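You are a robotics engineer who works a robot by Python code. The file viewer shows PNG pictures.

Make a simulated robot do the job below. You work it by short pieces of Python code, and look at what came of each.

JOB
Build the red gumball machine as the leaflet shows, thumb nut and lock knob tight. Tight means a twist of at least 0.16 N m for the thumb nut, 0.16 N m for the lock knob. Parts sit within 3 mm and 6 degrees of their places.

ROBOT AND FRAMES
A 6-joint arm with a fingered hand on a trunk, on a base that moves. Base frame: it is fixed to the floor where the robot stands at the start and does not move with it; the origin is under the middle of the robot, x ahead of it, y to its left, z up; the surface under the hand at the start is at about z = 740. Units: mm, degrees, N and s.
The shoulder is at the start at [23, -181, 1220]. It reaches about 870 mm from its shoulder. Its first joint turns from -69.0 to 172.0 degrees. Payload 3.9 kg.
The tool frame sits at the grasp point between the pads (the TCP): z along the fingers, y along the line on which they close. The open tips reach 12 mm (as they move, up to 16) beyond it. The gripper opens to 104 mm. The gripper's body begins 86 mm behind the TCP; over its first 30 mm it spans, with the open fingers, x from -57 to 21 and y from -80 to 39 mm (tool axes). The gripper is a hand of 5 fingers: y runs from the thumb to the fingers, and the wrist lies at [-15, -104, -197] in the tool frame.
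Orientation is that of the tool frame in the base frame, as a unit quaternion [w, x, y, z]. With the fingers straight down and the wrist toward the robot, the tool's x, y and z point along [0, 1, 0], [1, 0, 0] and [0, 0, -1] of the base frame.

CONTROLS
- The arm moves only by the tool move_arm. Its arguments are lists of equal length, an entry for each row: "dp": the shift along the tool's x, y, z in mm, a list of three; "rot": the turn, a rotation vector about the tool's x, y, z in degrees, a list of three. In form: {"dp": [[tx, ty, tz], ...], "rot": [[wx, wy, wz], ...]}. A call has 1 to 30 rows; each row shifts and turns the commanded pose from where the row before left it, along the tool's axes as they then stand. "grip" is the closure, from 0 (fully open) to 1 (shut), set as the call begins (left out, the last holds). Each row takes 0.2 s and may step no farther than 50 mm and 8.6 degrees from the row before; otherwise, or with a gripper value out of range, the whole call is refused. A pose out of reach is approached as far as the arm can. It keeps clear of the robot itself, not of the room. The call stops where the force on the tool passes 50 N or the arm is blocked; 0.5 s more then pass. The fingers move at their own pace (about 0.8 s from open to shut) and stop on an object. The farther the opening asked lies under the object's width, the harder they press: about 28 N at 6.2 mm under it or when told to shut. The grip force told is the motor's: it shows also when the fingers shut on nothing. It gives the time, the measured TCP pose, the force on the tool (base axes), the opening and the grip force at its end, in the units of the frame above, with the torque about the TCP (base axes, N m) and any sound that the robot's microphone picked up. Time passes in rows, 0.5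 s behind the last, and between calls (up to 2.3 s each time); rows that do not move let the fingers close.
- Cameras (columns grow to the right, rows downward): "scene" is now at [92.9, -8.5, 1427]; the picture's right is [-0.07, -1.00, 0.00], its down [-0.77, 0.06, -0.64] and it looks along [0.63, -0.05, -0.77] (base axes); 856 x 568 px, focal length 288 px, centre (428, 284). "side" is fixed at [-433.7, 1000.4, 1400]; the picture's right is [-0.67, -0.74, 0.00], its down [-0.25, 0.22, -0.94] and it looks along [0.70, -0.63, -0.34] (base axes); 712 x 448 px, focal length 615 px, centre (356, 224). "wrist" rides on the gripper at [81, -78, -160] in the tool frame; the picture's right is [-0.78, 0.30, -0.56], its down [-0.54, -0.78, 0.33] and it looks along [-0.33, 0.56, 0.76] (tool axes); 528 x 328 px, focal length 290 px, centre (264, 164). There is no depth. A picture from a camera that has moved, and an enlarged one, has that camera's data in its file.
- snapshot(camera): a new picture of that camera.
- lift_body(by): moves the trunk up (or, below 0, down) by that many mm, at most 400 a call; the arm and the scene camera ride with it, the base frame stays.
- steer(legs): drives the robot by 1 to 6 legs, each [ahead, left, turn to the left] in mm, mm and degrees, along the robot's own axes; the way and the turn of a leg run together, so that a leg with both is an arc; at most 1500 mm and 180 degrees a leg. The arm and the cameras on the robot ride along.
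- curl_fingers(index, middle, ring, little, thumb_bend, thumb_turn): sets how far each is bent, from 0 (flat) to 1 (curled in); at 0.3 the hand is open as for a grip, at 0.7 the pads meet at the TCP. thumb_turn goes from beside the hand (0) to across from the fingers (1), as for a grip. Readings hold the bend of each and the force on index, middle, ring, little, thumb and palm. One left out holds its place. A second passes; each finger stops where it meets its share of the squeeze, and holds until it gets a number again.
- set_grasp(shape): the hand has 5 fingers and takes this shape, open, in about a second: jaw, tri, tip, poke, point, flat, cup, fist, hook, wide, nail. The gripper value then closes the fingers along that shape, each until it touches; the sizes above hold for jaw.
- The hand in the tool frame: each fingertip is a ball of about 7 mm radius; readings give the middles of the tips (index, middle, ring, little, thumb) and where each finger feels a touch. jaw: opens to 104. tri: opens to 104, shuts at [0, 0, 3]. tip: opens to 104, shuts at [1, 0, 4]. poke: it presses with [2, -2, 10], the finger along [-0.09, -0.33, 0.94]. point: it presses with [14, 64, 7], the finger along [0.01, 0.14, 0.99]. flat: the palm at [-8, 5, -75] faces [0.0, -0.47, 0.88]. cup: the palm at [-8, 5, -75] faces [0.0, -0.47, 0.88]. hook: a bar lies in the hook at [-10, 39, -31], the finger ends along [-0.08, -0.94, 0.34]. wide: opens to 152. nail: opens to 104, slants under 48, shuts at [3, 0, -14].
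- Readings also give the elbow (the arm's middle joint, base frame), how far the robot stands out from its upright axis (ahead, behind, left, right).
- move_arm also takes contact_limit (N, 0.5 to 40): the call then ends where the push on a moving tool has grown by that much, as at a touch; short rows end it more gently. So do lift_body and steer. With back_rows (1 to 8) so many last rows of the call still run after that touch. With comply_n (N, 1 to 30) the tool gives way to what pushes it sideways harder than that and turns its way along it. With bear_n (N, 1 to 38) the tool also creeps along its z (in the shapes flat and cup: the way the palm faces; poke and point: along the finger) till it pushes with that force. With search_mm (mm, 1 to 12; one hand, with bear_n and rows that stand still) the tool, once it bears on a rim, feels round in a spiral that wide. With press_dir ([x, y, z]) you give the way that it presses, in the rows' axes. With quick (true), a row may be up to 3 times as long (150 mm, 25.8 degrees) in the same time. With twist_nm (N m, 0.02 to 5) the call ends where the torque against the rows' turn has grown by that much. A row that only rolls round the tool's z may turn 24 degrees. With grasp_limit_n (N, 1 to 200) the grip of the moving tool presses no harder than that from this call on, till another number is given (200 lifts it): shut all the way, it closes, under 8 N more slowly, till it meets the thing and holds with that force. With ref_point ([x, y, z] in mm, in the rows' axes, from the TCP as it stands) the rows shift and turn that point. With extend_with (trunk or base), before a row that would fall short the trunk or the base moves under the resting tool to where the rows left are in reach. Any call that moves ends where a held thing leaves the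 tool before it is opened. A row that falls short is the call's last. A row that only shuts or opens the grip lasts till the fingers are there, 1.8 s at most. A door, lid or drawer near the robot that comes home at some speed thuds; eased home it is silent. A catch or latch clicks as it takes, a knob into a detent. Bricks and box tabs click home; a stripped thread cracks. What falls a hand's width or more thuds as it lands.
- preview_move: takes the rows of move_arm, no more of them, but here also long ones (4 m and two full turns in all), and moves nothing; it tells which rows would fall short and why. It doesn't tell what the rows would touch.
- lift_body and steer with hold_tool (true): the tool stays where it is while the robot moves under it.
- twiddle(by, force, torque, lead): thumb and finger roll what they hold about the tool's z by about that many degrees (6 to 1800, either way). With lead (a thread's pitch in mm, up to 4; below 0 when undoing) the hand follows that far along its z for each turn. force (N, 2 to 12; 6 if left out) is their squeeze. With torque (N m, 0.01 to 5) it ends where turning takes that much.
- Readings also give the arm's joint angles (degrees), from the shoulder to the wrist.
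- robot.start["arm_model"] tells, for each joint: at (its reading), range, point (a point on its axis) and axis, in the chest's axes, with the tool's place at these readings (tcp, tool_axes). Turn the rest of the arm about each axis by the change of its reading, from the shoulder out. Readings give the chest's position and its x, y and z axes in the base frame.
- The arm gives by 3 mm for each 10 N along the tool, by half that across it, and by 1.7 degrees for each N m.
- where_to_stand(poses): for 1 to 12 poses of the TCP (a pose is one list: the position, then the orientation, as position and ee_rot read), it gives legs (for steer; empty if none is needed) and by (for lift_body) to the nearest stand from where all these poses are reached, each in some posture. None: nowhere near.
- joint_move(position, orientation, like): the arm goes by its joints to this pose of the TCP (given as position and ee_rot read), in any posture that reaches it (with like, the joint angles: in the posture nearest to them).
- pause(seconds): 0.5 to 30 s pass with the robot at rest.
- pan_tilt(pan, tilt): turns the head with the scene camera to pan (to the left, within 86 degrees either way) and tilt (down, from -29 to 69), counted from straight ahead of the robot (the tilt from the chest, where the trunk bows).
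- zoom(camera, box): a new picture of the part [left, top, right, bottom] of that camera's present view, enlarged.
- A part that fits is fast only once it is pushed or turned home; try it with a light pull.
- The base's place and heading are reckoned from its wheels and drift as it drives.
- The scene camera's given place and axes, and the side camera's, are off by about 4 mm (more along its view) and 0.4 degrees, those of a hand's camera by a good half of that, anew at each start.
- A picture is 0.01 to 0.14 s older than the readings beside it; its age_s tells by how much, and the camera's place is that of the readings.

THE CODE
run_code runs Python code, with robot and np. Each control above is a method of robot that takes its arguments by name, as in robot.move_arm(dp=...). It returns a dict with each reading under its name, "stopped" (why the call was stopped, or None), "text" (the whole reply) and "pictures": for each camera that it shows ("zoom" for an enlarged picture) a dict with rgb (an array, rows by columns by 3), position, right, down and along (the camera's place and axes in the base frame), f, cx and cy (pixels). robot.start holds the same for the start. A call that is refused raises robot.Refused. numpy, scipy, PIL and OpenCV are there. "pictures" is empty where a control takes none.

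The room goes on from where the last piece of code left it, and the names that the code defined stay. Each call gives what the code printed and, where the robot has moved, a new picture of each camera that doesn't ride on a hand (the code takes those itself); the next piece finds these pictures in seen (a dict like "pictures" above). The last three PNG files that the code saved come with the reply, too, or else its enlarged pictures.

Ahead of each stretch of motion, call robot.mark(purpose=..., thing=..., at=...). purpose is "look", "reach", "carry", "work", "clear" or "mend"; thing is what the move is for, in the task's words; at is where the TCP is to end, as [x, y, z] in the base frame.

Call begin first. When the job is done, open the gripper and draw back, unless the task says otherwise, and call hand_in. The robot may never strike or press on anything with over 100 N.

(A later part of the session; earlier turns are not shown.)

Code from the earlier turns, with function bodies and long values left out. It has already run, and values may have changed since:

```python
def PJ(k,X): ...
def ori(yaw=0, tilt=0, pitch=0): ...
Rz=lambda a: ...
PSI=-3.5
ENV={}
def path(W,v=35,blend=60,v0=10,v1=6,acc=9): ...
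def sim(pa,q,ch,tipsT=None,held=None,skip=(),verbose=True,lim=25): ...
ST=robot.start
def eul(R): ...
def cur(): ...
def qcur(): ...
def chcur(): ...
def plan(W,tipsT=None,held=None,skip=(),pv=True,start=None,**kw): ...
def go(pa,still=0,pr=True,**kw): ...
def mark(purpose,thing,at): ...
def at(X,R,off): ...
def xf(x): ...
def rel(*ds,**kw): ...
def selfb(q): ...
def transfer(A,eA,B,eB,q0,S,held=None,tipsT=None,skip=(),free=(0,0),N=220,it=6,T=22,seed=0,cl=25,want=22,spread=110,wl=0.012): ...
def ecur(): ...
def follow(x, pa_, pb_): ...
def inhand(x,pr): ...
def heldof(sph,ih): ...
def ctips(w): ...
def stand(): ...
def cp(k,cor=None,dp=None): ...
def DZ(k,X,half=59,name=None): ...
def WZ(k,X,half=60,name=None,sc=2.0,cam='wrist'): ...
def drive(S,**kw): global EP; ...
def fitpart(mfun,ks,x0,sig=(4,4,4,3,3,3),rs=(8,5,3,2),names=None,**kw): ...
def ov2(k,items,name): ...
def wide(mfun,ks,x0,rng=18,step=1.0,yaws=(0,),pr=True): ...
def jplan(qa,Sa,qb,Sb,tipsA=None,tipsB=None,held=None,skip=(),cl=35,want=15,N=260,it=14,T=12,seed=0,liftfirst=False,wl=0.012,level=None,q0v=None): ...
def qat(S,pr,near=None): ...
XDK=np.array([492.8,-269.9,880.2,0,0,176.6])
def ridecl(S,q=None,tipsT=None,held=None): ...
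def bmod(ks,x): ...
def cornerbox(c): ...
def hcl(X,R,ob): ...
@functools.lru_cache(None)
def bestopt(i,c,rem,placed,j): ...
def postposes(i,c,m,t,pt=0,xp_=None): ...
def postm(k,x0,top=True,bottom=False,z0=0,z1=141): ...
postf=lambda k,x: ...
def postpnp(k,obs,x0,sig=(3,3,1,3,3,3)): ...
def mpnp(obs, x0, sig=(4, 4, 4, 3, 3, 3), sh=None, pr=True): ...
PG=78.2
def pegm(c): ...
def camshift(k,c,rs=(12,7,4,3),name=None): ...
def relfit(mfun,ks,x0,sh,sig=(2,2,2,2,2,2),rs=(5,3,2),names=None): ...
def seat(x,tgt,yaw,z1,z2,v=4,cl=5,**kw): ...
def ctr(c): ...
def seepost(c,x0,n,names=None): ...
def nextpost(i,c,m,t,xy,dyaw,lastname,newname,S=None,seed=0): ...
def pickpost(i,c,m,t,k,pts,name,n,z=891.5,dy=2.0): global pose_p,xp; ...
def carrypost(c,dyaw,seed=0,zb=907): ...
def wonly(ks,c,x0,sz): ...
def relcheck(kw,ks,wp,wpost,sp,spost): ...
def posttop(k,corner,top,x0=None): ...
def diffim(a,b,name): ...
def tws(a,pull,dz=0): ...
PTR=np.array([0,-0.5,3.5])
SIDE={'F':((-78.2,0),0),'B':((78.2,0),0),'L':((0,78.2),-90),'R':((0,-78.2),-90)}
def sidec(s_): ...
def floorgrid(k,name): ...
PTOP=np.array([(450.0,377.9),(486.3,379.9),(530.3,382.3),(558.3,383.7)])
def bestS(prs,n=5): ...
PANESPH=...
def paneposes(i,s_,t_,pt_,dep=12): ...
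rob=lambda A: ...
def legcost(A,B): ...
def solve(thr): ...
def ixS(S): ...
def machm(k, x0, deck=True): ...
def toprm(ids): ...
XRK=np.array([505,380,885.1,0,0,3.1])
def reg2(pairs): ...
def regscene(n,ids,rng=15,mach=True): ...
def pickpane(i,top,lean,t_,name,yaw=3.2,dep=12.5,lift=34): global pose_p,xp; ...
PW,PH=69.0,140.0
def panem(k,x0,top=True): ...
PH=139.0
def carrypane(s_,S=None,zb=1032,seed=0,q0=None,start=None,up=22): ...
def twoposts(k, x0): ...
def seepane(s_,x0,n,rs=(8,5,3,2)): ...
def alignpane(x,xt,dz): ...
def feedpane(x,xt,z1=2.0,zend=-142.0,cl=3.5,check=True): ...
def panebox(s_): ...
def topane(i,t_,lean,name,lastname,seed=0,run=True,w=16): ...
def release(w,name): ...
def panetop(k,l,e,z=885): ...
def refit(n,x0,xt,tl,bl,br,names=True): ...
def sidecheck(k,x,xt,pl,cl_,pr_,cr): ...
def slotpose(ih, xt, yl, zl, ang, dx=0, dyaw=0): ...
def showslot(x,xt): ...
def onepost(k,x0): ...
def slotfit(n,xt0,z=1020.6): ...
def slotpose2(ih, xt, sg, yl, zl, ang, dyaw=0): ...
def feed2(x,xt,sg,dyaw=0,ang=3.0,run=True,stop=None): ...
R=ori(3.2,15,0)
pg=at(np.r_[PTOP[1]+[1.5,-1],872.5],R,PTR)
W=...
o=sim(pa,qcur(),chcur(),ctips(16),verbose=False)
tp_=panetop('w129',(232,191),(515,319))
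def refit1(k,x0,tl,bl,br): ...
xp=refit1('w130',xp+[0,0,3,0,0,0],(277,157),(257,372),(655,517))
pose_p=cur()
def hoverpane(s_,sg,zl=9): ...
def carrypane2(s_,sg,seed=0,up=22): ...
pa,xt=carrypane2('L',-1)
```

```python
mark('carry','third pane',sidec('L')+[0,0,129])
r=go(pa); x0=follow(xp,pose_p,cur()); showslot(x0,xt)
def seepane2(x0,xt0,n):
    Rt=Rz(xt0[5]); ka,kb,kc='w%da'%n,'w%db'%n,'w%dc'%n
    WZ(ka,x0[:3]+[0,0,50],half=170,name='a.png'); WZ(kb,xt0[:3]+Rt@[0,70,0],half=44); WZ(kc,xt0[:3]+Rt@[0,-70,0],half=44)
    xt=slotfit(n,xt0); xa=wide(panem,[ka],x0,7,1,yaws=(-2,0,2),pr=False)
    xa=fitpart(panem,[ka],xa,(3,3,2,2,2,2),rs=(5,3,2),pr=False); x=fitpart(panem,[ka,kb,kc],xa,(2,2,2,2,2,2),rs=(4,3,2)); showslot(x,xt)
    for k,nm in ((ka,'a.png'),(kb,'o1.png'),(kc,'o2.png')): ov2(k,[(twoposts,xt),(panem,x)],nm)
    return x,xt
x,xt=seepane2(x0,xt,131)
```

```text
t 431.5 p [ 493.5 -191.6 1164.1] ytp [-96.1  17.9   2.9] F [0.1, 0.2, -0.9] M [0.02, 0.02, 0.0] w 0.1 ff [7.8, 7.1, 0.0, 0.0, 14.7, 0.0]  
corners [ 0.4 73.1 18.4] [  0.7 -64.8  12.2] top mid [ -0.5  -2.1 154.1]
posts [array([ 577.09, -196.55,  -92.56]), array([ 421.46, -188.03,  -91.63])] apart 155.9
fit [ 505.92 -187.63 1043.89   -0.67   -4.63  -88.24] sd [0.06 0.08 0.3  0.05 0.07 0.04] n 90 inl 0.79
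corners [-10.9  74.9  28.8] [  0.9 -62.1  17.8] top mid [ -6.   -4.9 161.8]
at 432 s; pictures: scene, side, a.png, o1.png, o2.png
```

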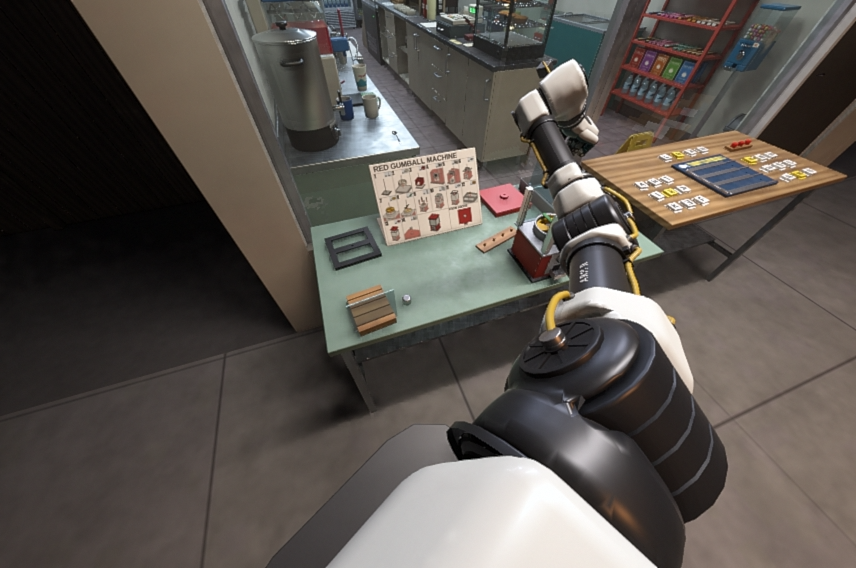

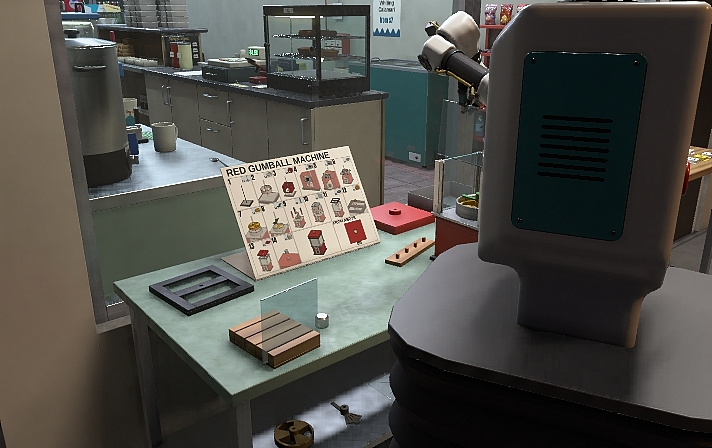

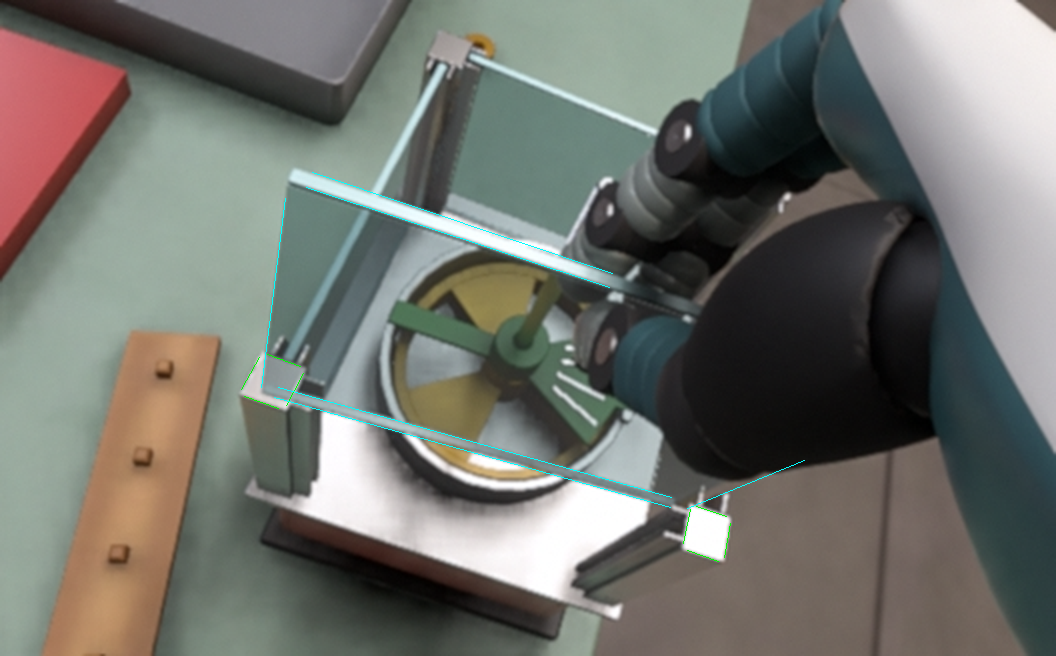

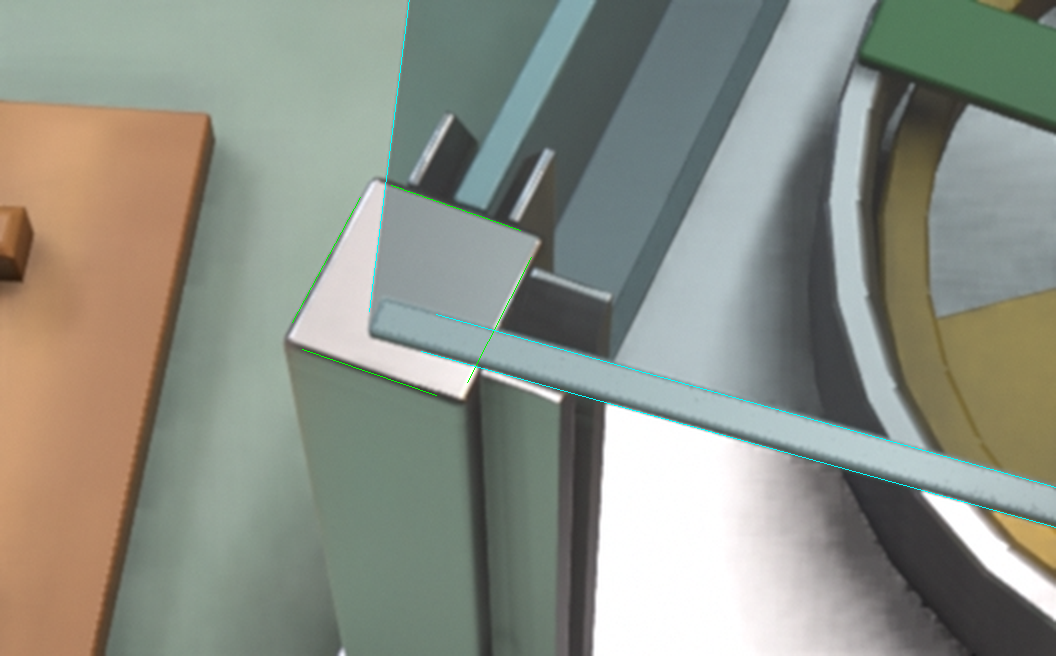

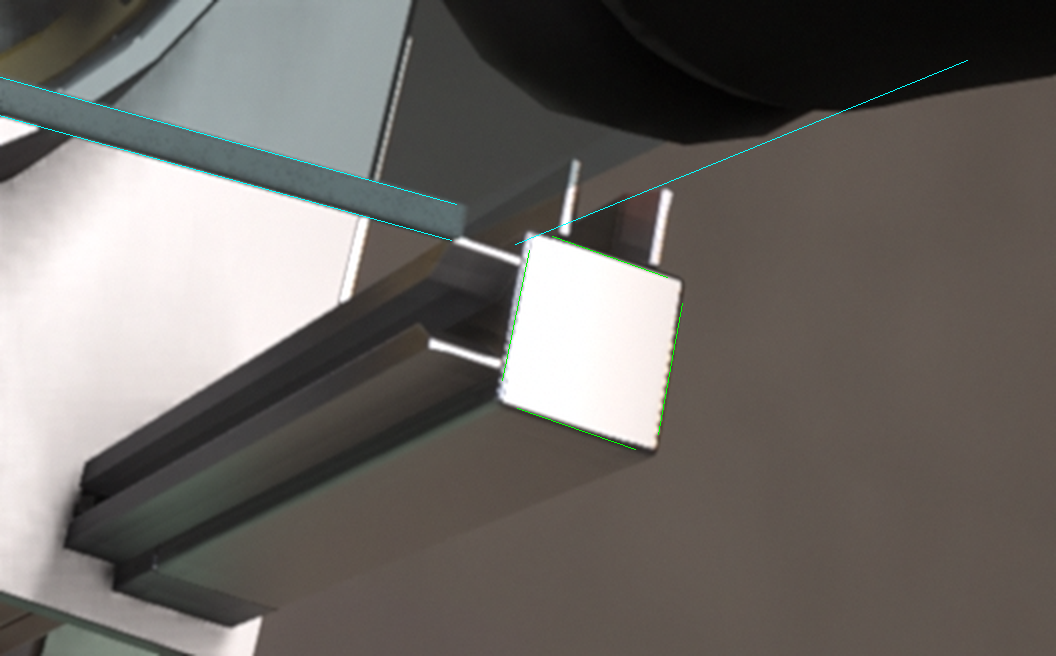

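```python
x=refit(131,x0,xt,(293,177),(377,318),(465,222))
DZ('d131',xt[:3]+Rz(xt[5])@[0,50,10],half=30,name='a.png');
```

```text
pnp [ 506.9  -189.77 1036.7    -0.16   -4.55  -88.13] res [-0. -0.  0.  0. -0. -0.]
fit [ 507.17 -189.78 1036.06    0.15   -4.37  -88.16] sd [0.07 0.07 0.29 0.05 0.08 0.05] n 85 inl 0.79
corners in the slot frame [-8.9  76.29 20.73] [  3.02 -60.79  10.2 ] top mid [ -1.99  -2.81 154.06]
at 432 s; pictures: o1.png, o2.png, a.png
```

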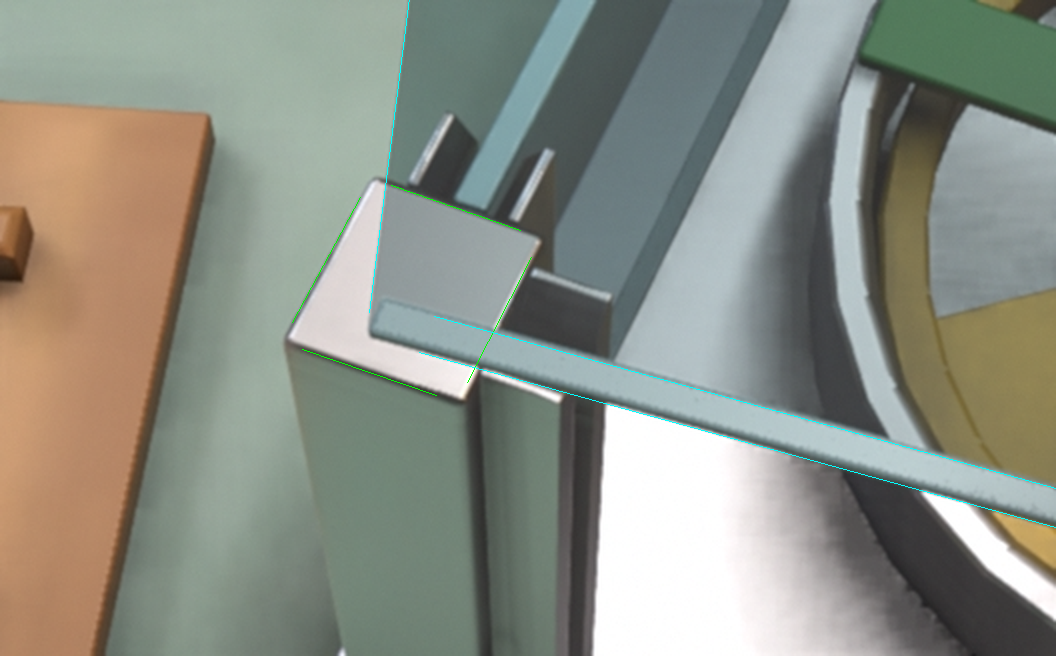

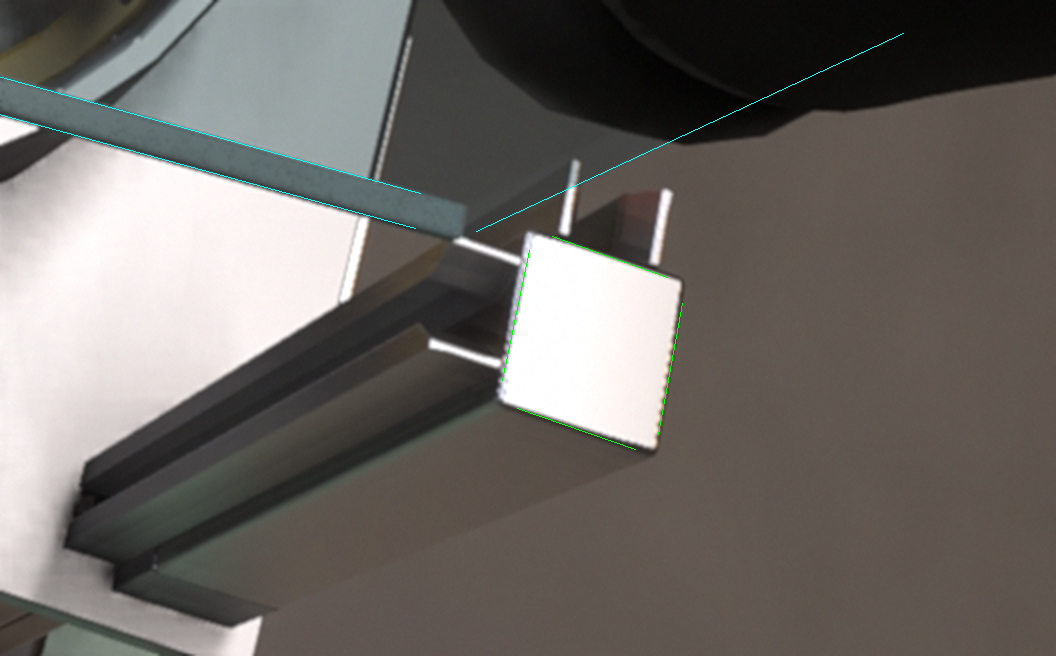

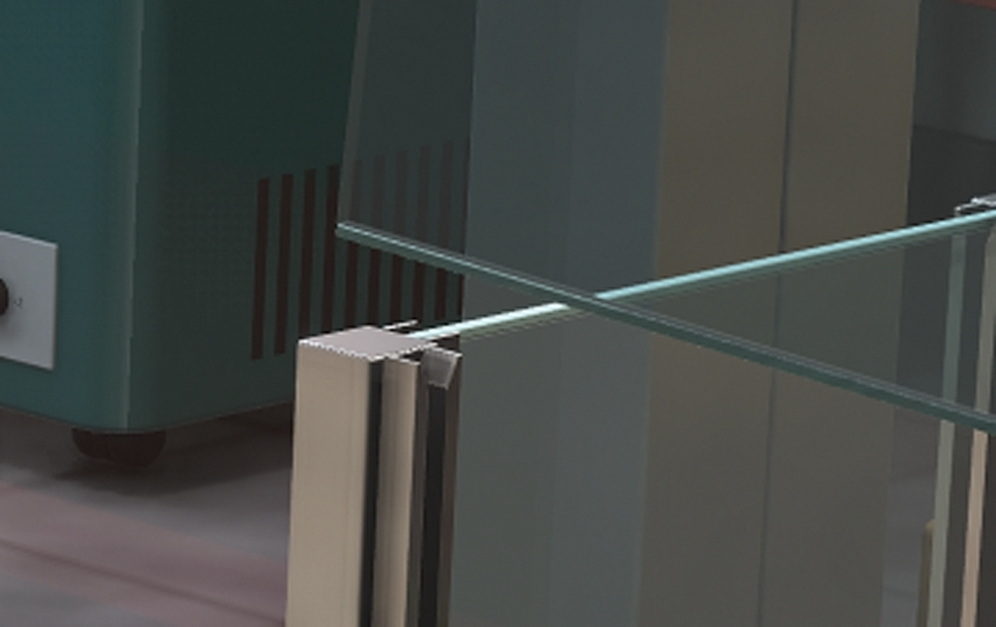

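```python
def sidedz(k,x,xt,sg,post,corner,kw):
    cam=cp(kw)['position']; u=(x[:3]-cam)/abs((x[:3]-cam)[2]); Rt=Rz(xt[5])
    f=lambda dz:(lambda tR:(PJ(k,tR[0]+tR[1]@[0,sg*PW,0])-PJ(k,xt[:3]+Rt@[0,sg*PG,0]))[0])(xf(x+np.r_[u*dz,0,0,0]))
    seen_=np.subtract(corner,post); d=(f(1)-f(0)); dz=(seen_-f(0))[1]/d[1]; print('dz %.1f'%dz,'left over px',seen_-f(dz)); return x+np.r_[u*dz,0,0,0]
x_=sidedz('d131',x,xt,1,(368,342),(341,231),'w131a'); showslot(x_,xt)
pr=cur(); p1,R1=slotpose2(inhand(x_,pr),xt,-1,66.5,4.5,3.2); print(p1-pr[0],eul(R1))
r=go(path([pr,(p1,R1)],v=8,v0=4,v1=4,acc=3),contact_limit=3.5); x0=follow(x_,pr,cur())
x,xt=seepane2(x0,xt,132)
```

```text
dz 1.5 left over px [-3.37  0.  ]
corners [-8.5 76.2 19.3] [  3.4 -60.9   8.7] top mid [ -1.6  -2.9 152.6]
[-2.82 -1.17 -5.4 ] [-101.05   16.76    3.1 ]
t 433.1 p [ 491.5 -191.5 1157.3] ytp [-101.1   17.     3.1] F [-0.4, -0.8, -0.9] M [-0.01, -0.01, 0.0] w 0.1 ff [7.8, 7.0, 0.0, 0.0, 14.7, 0.0]  
posts [array([ 575.55, -196.16,  -92.64]), array([ 419.45, -187.57,  -91.5 ])] apart 156.3
fit [ 500.53 -189.78 1030.97   -0.49   -5.86  -92.62] sd [0.09 0.1  0.35 0.06 0.11 0.06] n 82 inl 0.67
corners [-2.9 71.5 17.4] [ -1.6 -65.7   3.3] top mid [ -2.6 -11.3 148.6]
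at 433 s; pictures: scene, side, a.png, o1.png, o2.png
```

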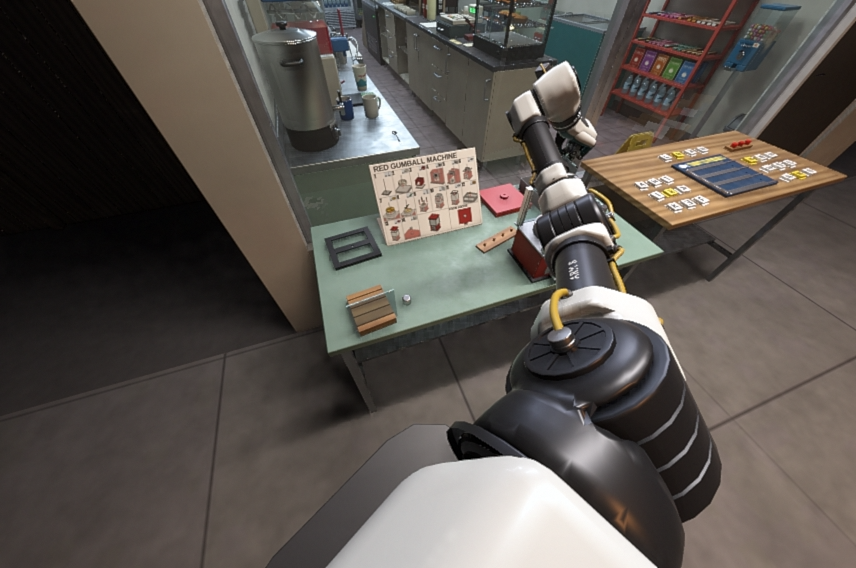

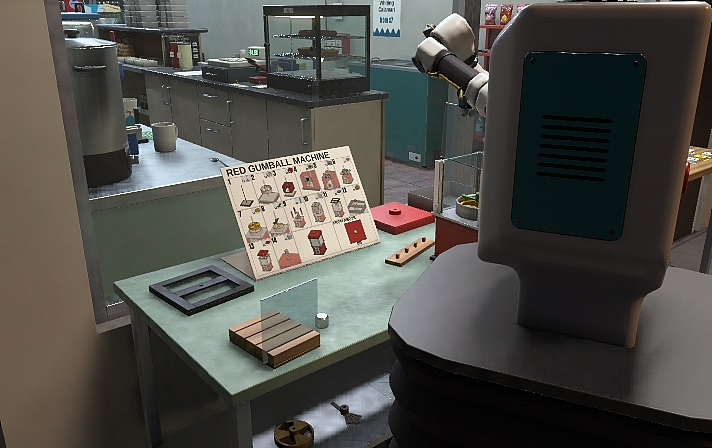

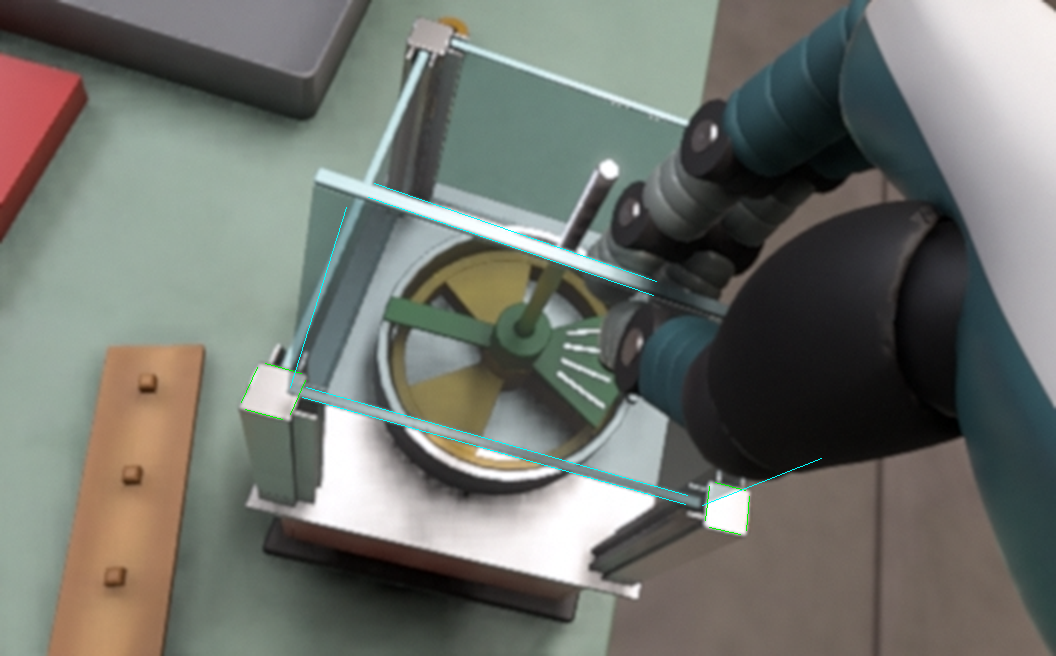

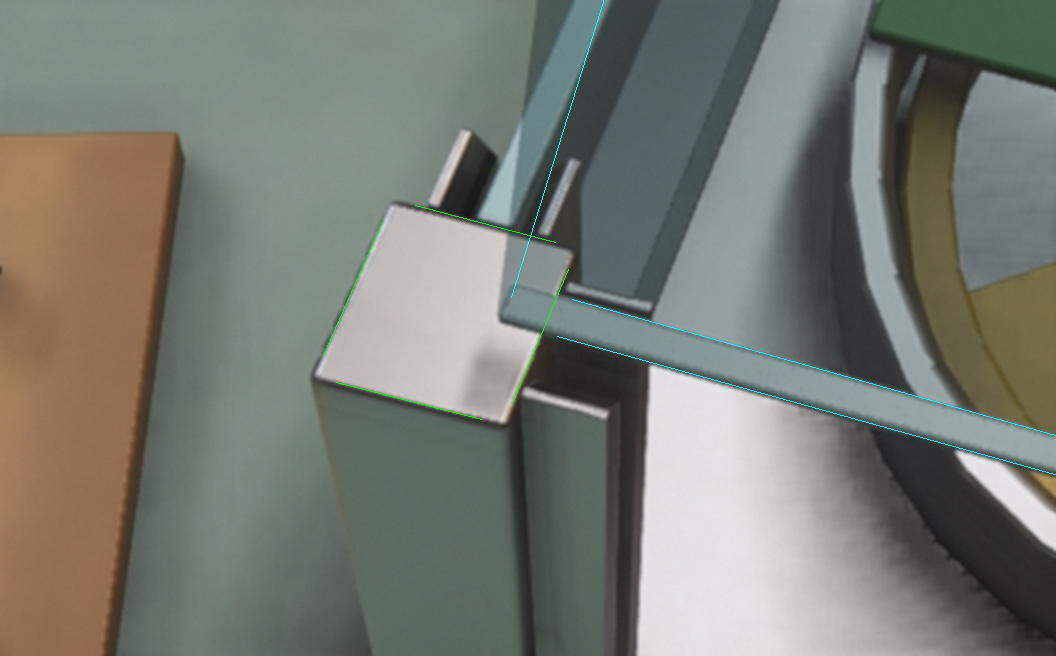

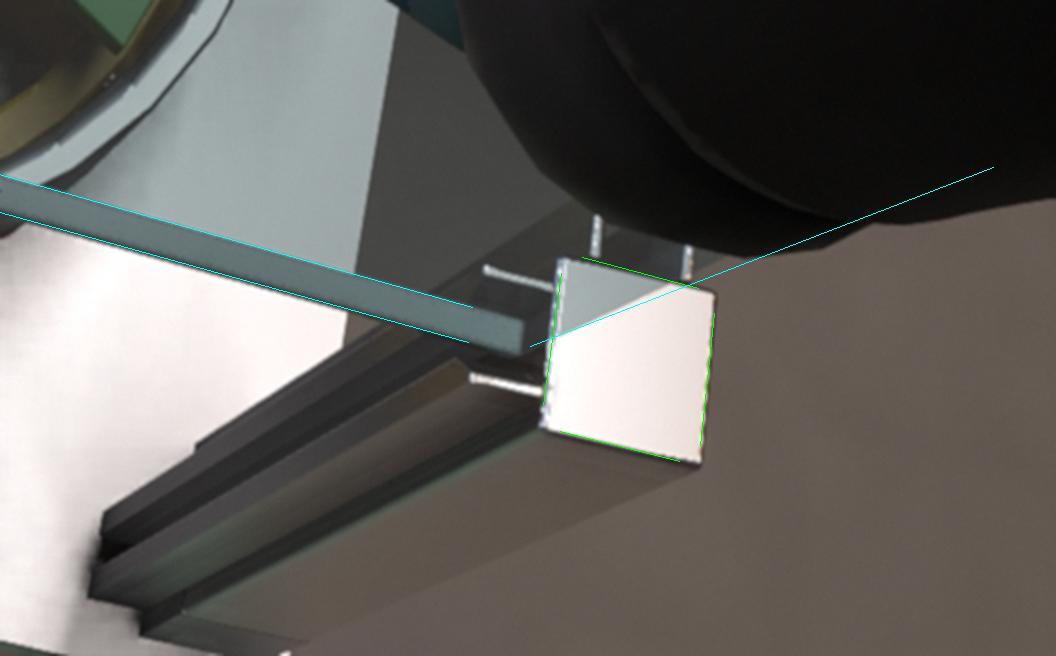

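```python
x=refit(132,x0,xt,(319,176),(506,302),(522,338))
DZ('d132',xt[:3]+Rz(xt[5])@[0,50,10],half=30,name='a.png');
```

```text
pnp [ 501.   -189.73 1031.35   -0.34   -3.39  -93.24] res [-0. -0.  0.  0. -0. -0.]
fit [ 501.24 -189.84 1030.91   -0.16   -3.26  -93.35] sd [0.06 0.08 0.3  0.05 0.07 0.05] n 88 inl 0.74
corners in the slot frame [-1.98 72.51 14.24] [ -2.47 -65.27   6.39] top mid [ -2.17  -4.29 149.09]
at 433 s; pictures: o1.png, o2.png, a.png
```

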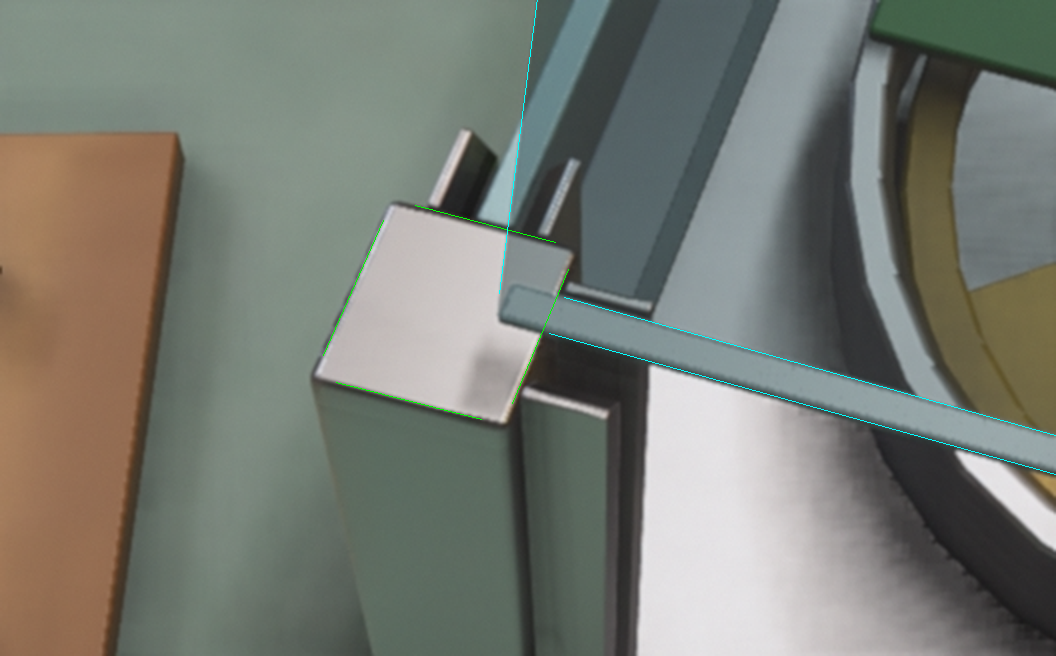

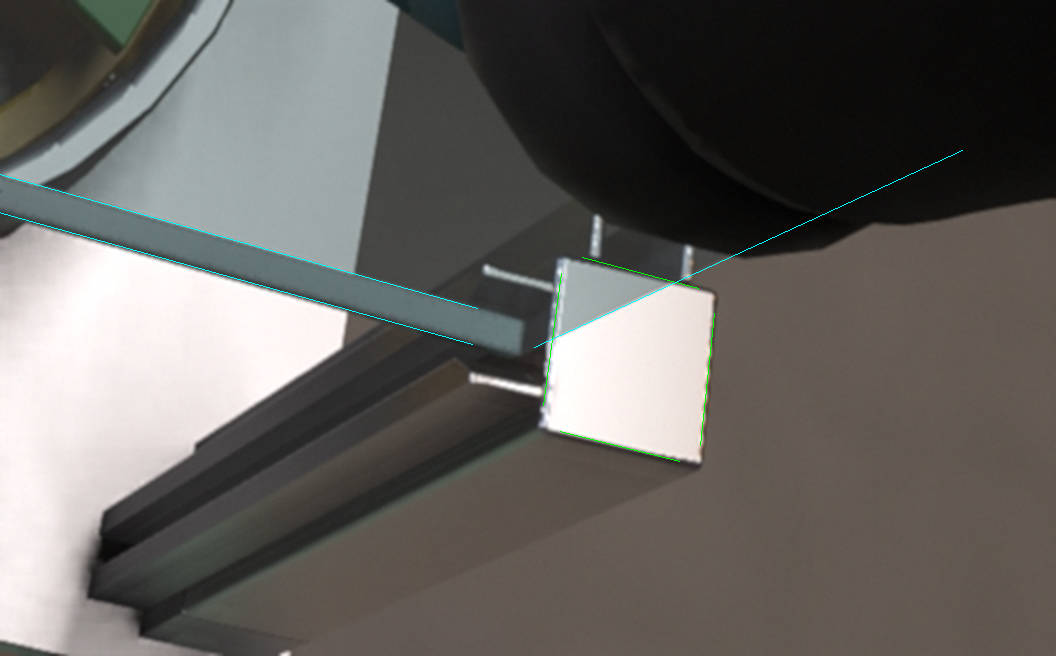

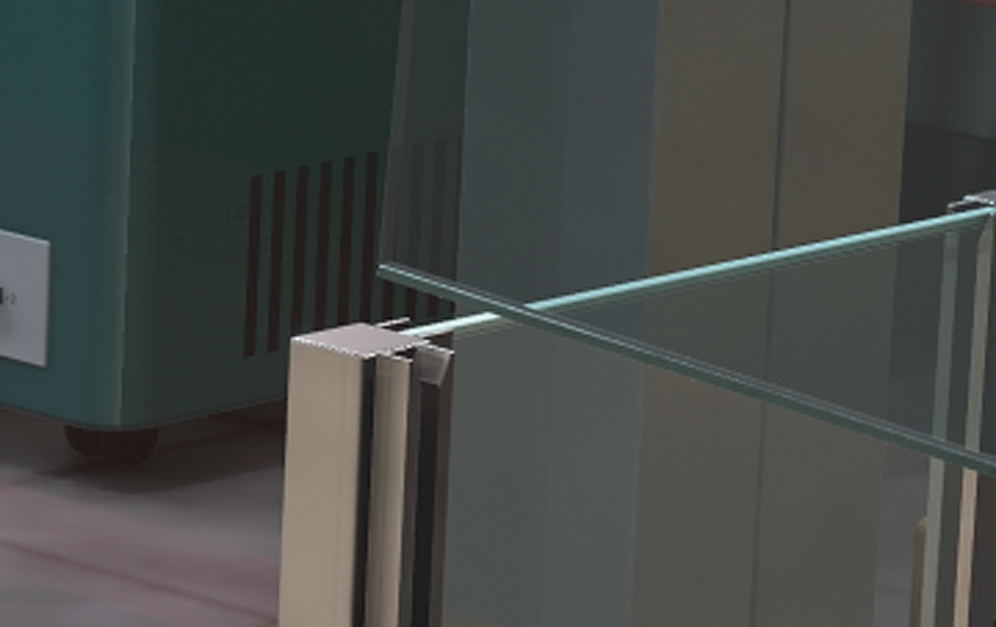

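```python
x_=sidedz('d132',x,xt,1,(360,339),(382,271),'w132a'); showslot(x_,xt)
x0,r=feed2(x_,xt,-1)
WZ('w133',x0[:3]+[0,0,50],half=170,name='a.png'); DZ('d133',xt[:3]+Rz(xt[5])@[0,50,0],half=30,name='c.png');
```

```text
dz 2.1 left over px [-2.84  0.  ]
corners [-1.4 72.3 12.1] [ -1.9 -65.5   4.2] top mid [ -1.6  -4.5 146.9]
rows 36 err 0.0 dq 2 |q6| 70 self 198 marg [105.  76.  28. 157.  26.  79.] end [ 42.  53.  30.  -4. -70.  93.] {'arm': {}, 'hand': {'cpostFL': 12.0}}
t 436.5 p [ 495.2 -193.9 1130.8] ytp [-100.6   13.8    3.2] F [0.1, 0.6, 0.0] M [0.01, 0.0, 0.05] w 0.1 ff [6.2, 7.6, 0.1, 0.0, 13.9, 0.0]  
corners [ -0.4  69.2 -18.5] [  0.1 -68.8 -18.8] top mid [  0.6  -0.1 120.4]
at 436 s; pictures: scene, side, a.png, c.png
```

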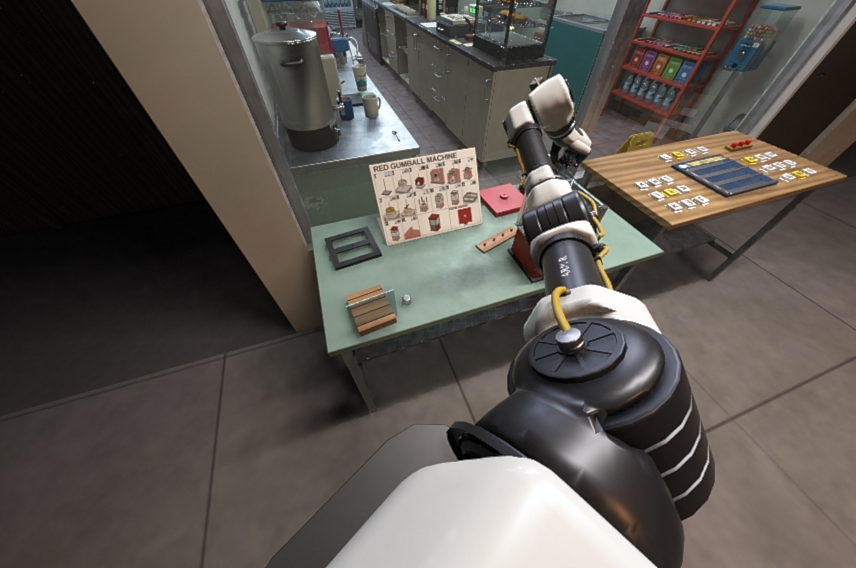

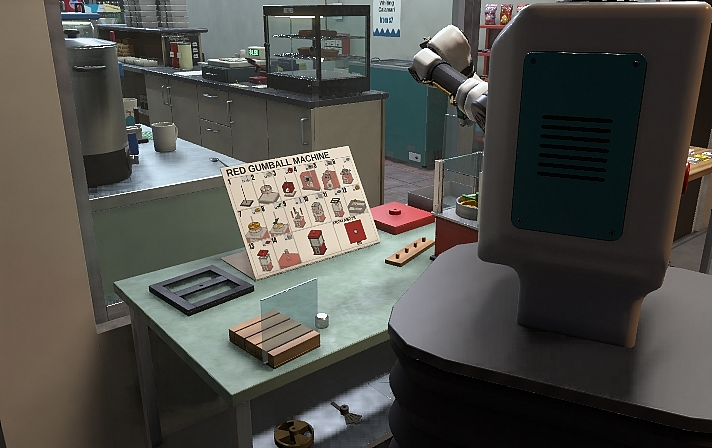

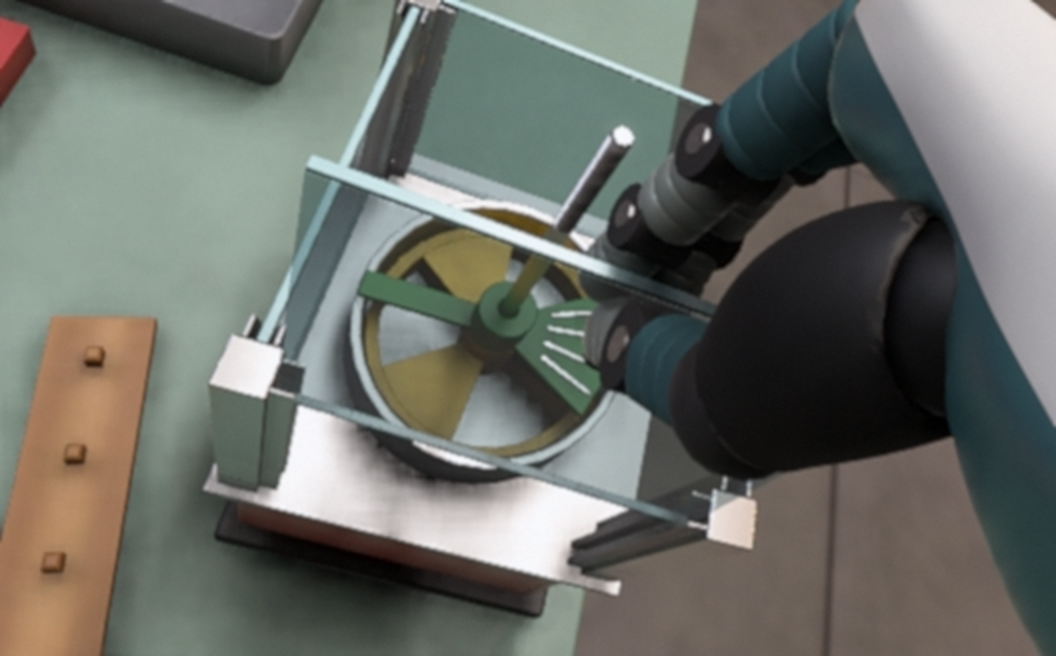

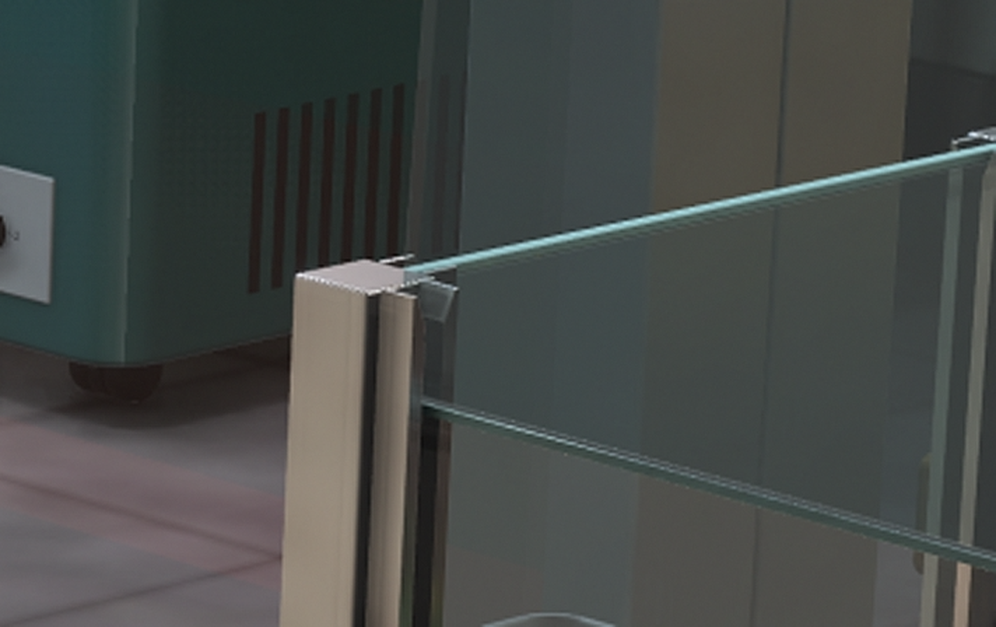

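```python
WZ('w133c',xt[:3]+Rz(xt[5])@[0,-70,-8],half=44,name='a.png');
```

```text
at 436 s; pictures: a.png
```

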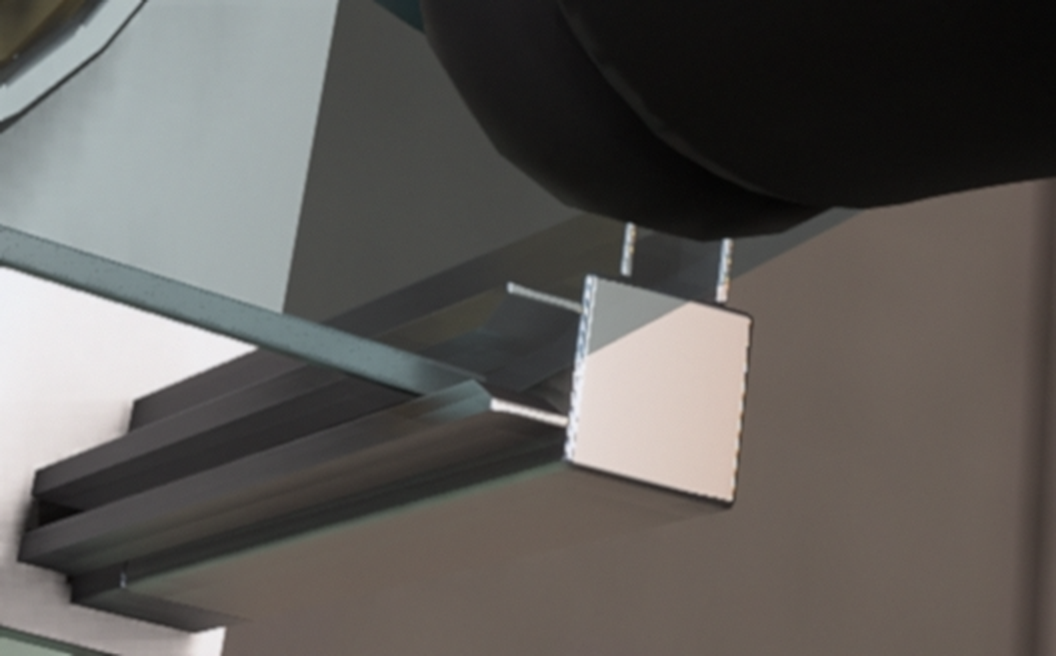

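```python
pr=cur(); r=go(rel((0,0,-123.5),v=5.2,v0=3,v1=2.5,acc=1),contact_limit=3.5); x0=follow(x0,pr,cur()); showslot(x0,xt)
WZ('w134',x0[:3]+[0,0,90],half=200,name='a.png'); DZ('d134',ctr('BL')+[0,0,75],half=70,name='c.png');
```

```text
t 442.0 p [ 494.5 -194.4 1011. ] ytp [-100.5   13.9    3.4] F [0.0, 0.2, 2.8] M [-0.02, 0.0, 0.05] w 0.1 ff [4.8, 9.6, 0.0, 0.1, 14.9, 0.0]  
corners [   0.6   68.8 -138.2] [   1.3  -69.2 -138.7] top mid [ 1.1 -0.8  0.6]
at 442 s; pictures: scene, side, a.png, c.png
```

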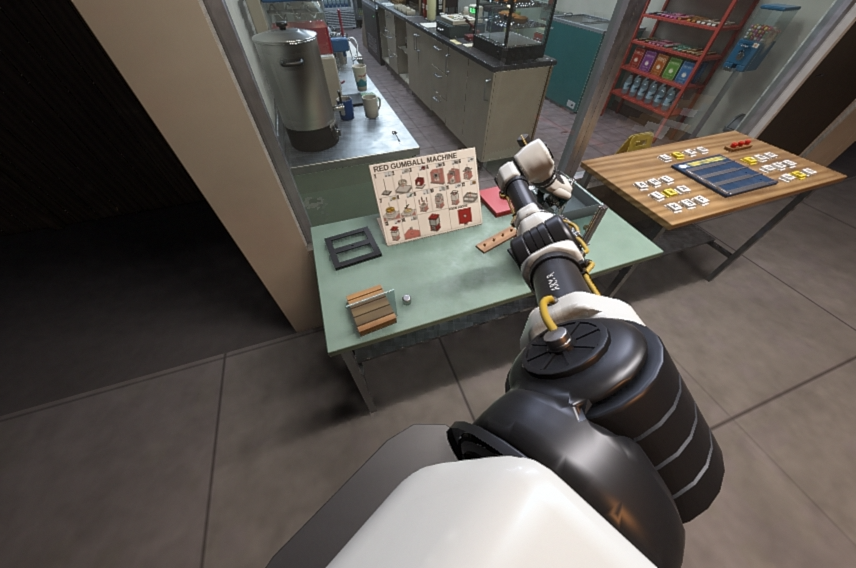

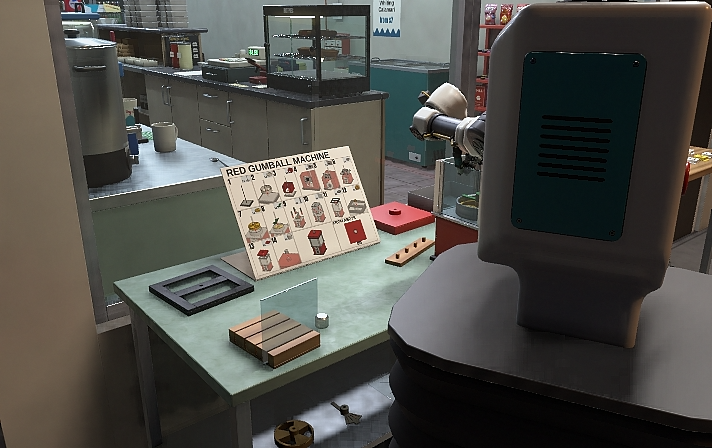

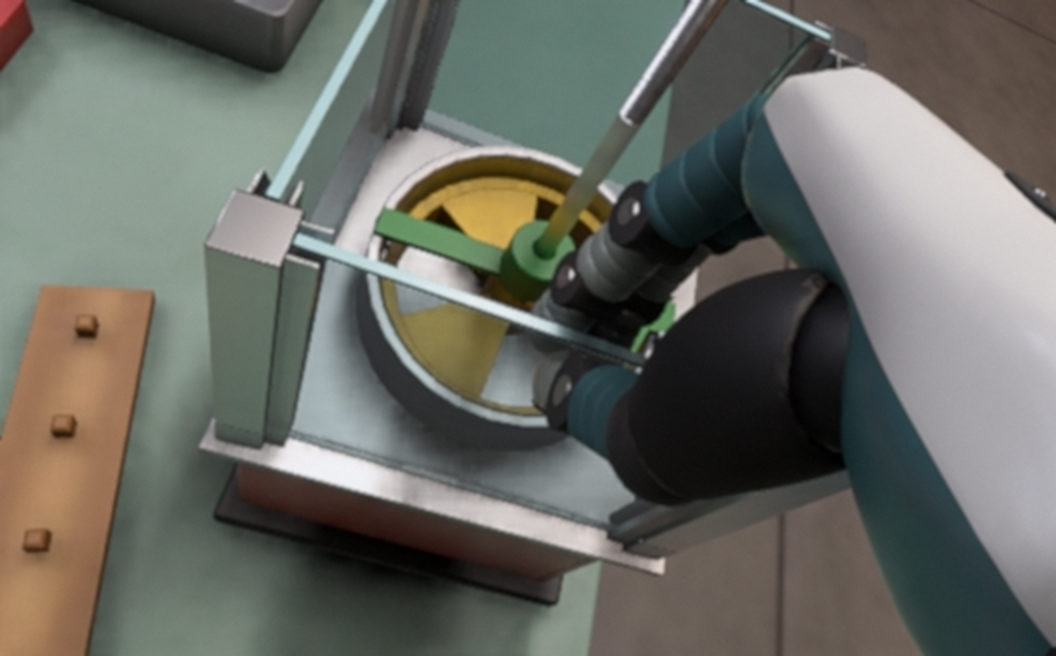

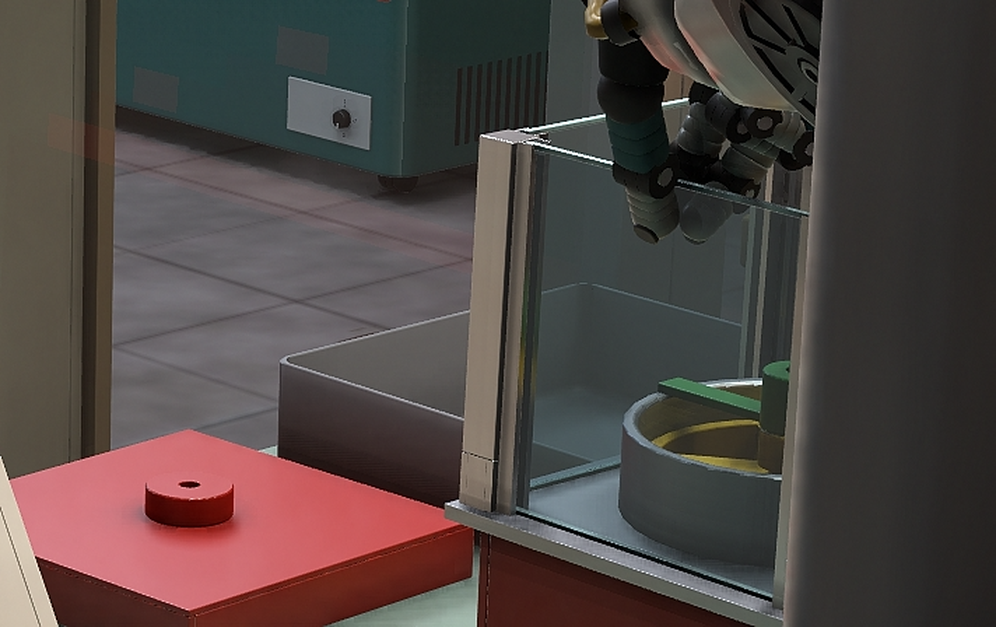

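```python
ENV['cpaneL']=panebox('L'); s0=stand(); print(s0)
Se=np.r_[s0[:2],30,96]; p0,R0=cur(); A=p0+[0,0,32]
qa=sim(path([cur(),(A,R0)]),qcur(),chcur(),verbose=False)['q']
(pg,Rg),ih,_=paneposes(0,'F',5,0); qb=qat(Se,(pg+[0,0,42],Rg)); q_=qat(Se,(pg,Rg)); print(qb,q_,selfb(q_[None])[0])
W1,qv,W2=jplan(qa,s0,qb,Se,tipsA=ctips(16),cl=30,seed=0)
print(np.array([w[0] for w in W1]).round().T, np.array([w[0] for w in W2]).round().T)
pa=plan([(A,R0,12)]+W1[1:],tipsT=ctips(16),pv=False,v=42,v0=7,v1=12,acc=8)
```

```text
[-126.26  444.86   22.76   96.  ]
[  5.  19. 108.   4. -78.  34.] [  3.  17. 103.   2. -71.  33.] [33.56]
jplan pen 0.0 margin 25 clear 40 ride 999 len 837 qv [ 14.  45.  90.   5. -86.  71.] via [ 525.   66. 1009.] [-51.   4.   6.]
[[ 507.  512.  517.  522.  527.  530.  533.  535.  535.  534.  530.  525.]
 [-196. -181. -163. -144. -123. -101.  -76.  -51.  -23.    5.   35.   66.]
 [1045. 1053. 1058. 1061. 1062. 1060. 1056. 1050. 1042. 1032. 1021. 1009.]] [[ 567.  558.  548.  537.  526.  515.  504.  494.  484.  474.  465.  457.]
 [ 151.  177.  202.  226.  248.  269.  289.  308.  326.  344.  361.  377.]
 [1009.  997.  986.  976.  967.  959.  951.  944.  937.  931.  924.  918.]]
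rows 12 err 0.0 dq 10 |q6| 71 self 141 marg [ 83.  67.  29. 158.  28.  80.] end [ 17.  44.  87.   4. -85.  69.] {'arm': {}, 'hand': {'cpostFL': 14.6, 'cpaneL': 3.2}}
at 442 s; pictures: none, as the robot has not moved
```

```python
release(16,'third pane')
pa=plan([(cur()[0]+[0,0,32],cur()[1],10)]+W1[1:],tipsT=ctips(16),pv=False,v=42,v0=7,v1=12,acc=8)
mark('reach','last pane',pg)
r=go(pa)
if not r['stopped'] and ridecl(Se)>35:
    drive(Se); prs=regscene(135,[0])
```

```text
t 443.4 p [ 493.  -194.  1010.2] ytp [-100.8   13.8    3.2] F [0.5, 1.1, 0.1] M [-0.04, 0.03, 0.03] w 16.7 ff [0.0, 0.0, 0.0, 0.0, 0.0, 0.1]  {'mean force': [-0.27, 0.22, 0.65]}
rows 12 err 0.0 dq 10 |q6| 71 self 141 marg [ 83.  67.  30. 158.  28.  79.] end [ 17.  44.  87.   4. -85.  69.] {'arm': {}, 'hand': {'cpostFL': 13.4, 'cpaneL': 3.5}}
t 446.9 p [ 525.3   67.4 1006.4] ytp [-50.5   3.5   6.3] F [0.7, -0.3, -0.5] M [0.0, 0.03, 0.02] w 16.7 ff [0.0, 0.0, 0.0, 0.0, 0.0, 0.1]  
ride {}
t 448.0 p [ 567.2  151.5 1008.1] ytp [-43.4   3.4   6.3] F [0.1, -0.1, -0.1] M [0.02, 0.01, 0.0] w 16.7 ff [0.1, 0.0, 0.0, 0.1, 0.0, 0.1]  
stand [-132.2  445.8   30.4   96. ]
wide [ 491.8 -270.9  880.2    0.     0.   176.6] score 2.69 next 1.94
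fit [ 492.81 -270.5   880.18   -0.02   -0.23  176.72] sd [0.13 0.16 0.07 0.04 0.05 0.06] n 87 inl 0.74
wide [505.  379.  885.1   0.    0.    3.1] score 2.84 next 2.32
fit [505.17 378.59 885.1   -0.02   0.     3.23] sd [0.09 0.13 0.05 0.06 0.05 0.1 ] n 29 inl 0.97
at 448 s; pictures: scene, side, o1.png, o2.png
```

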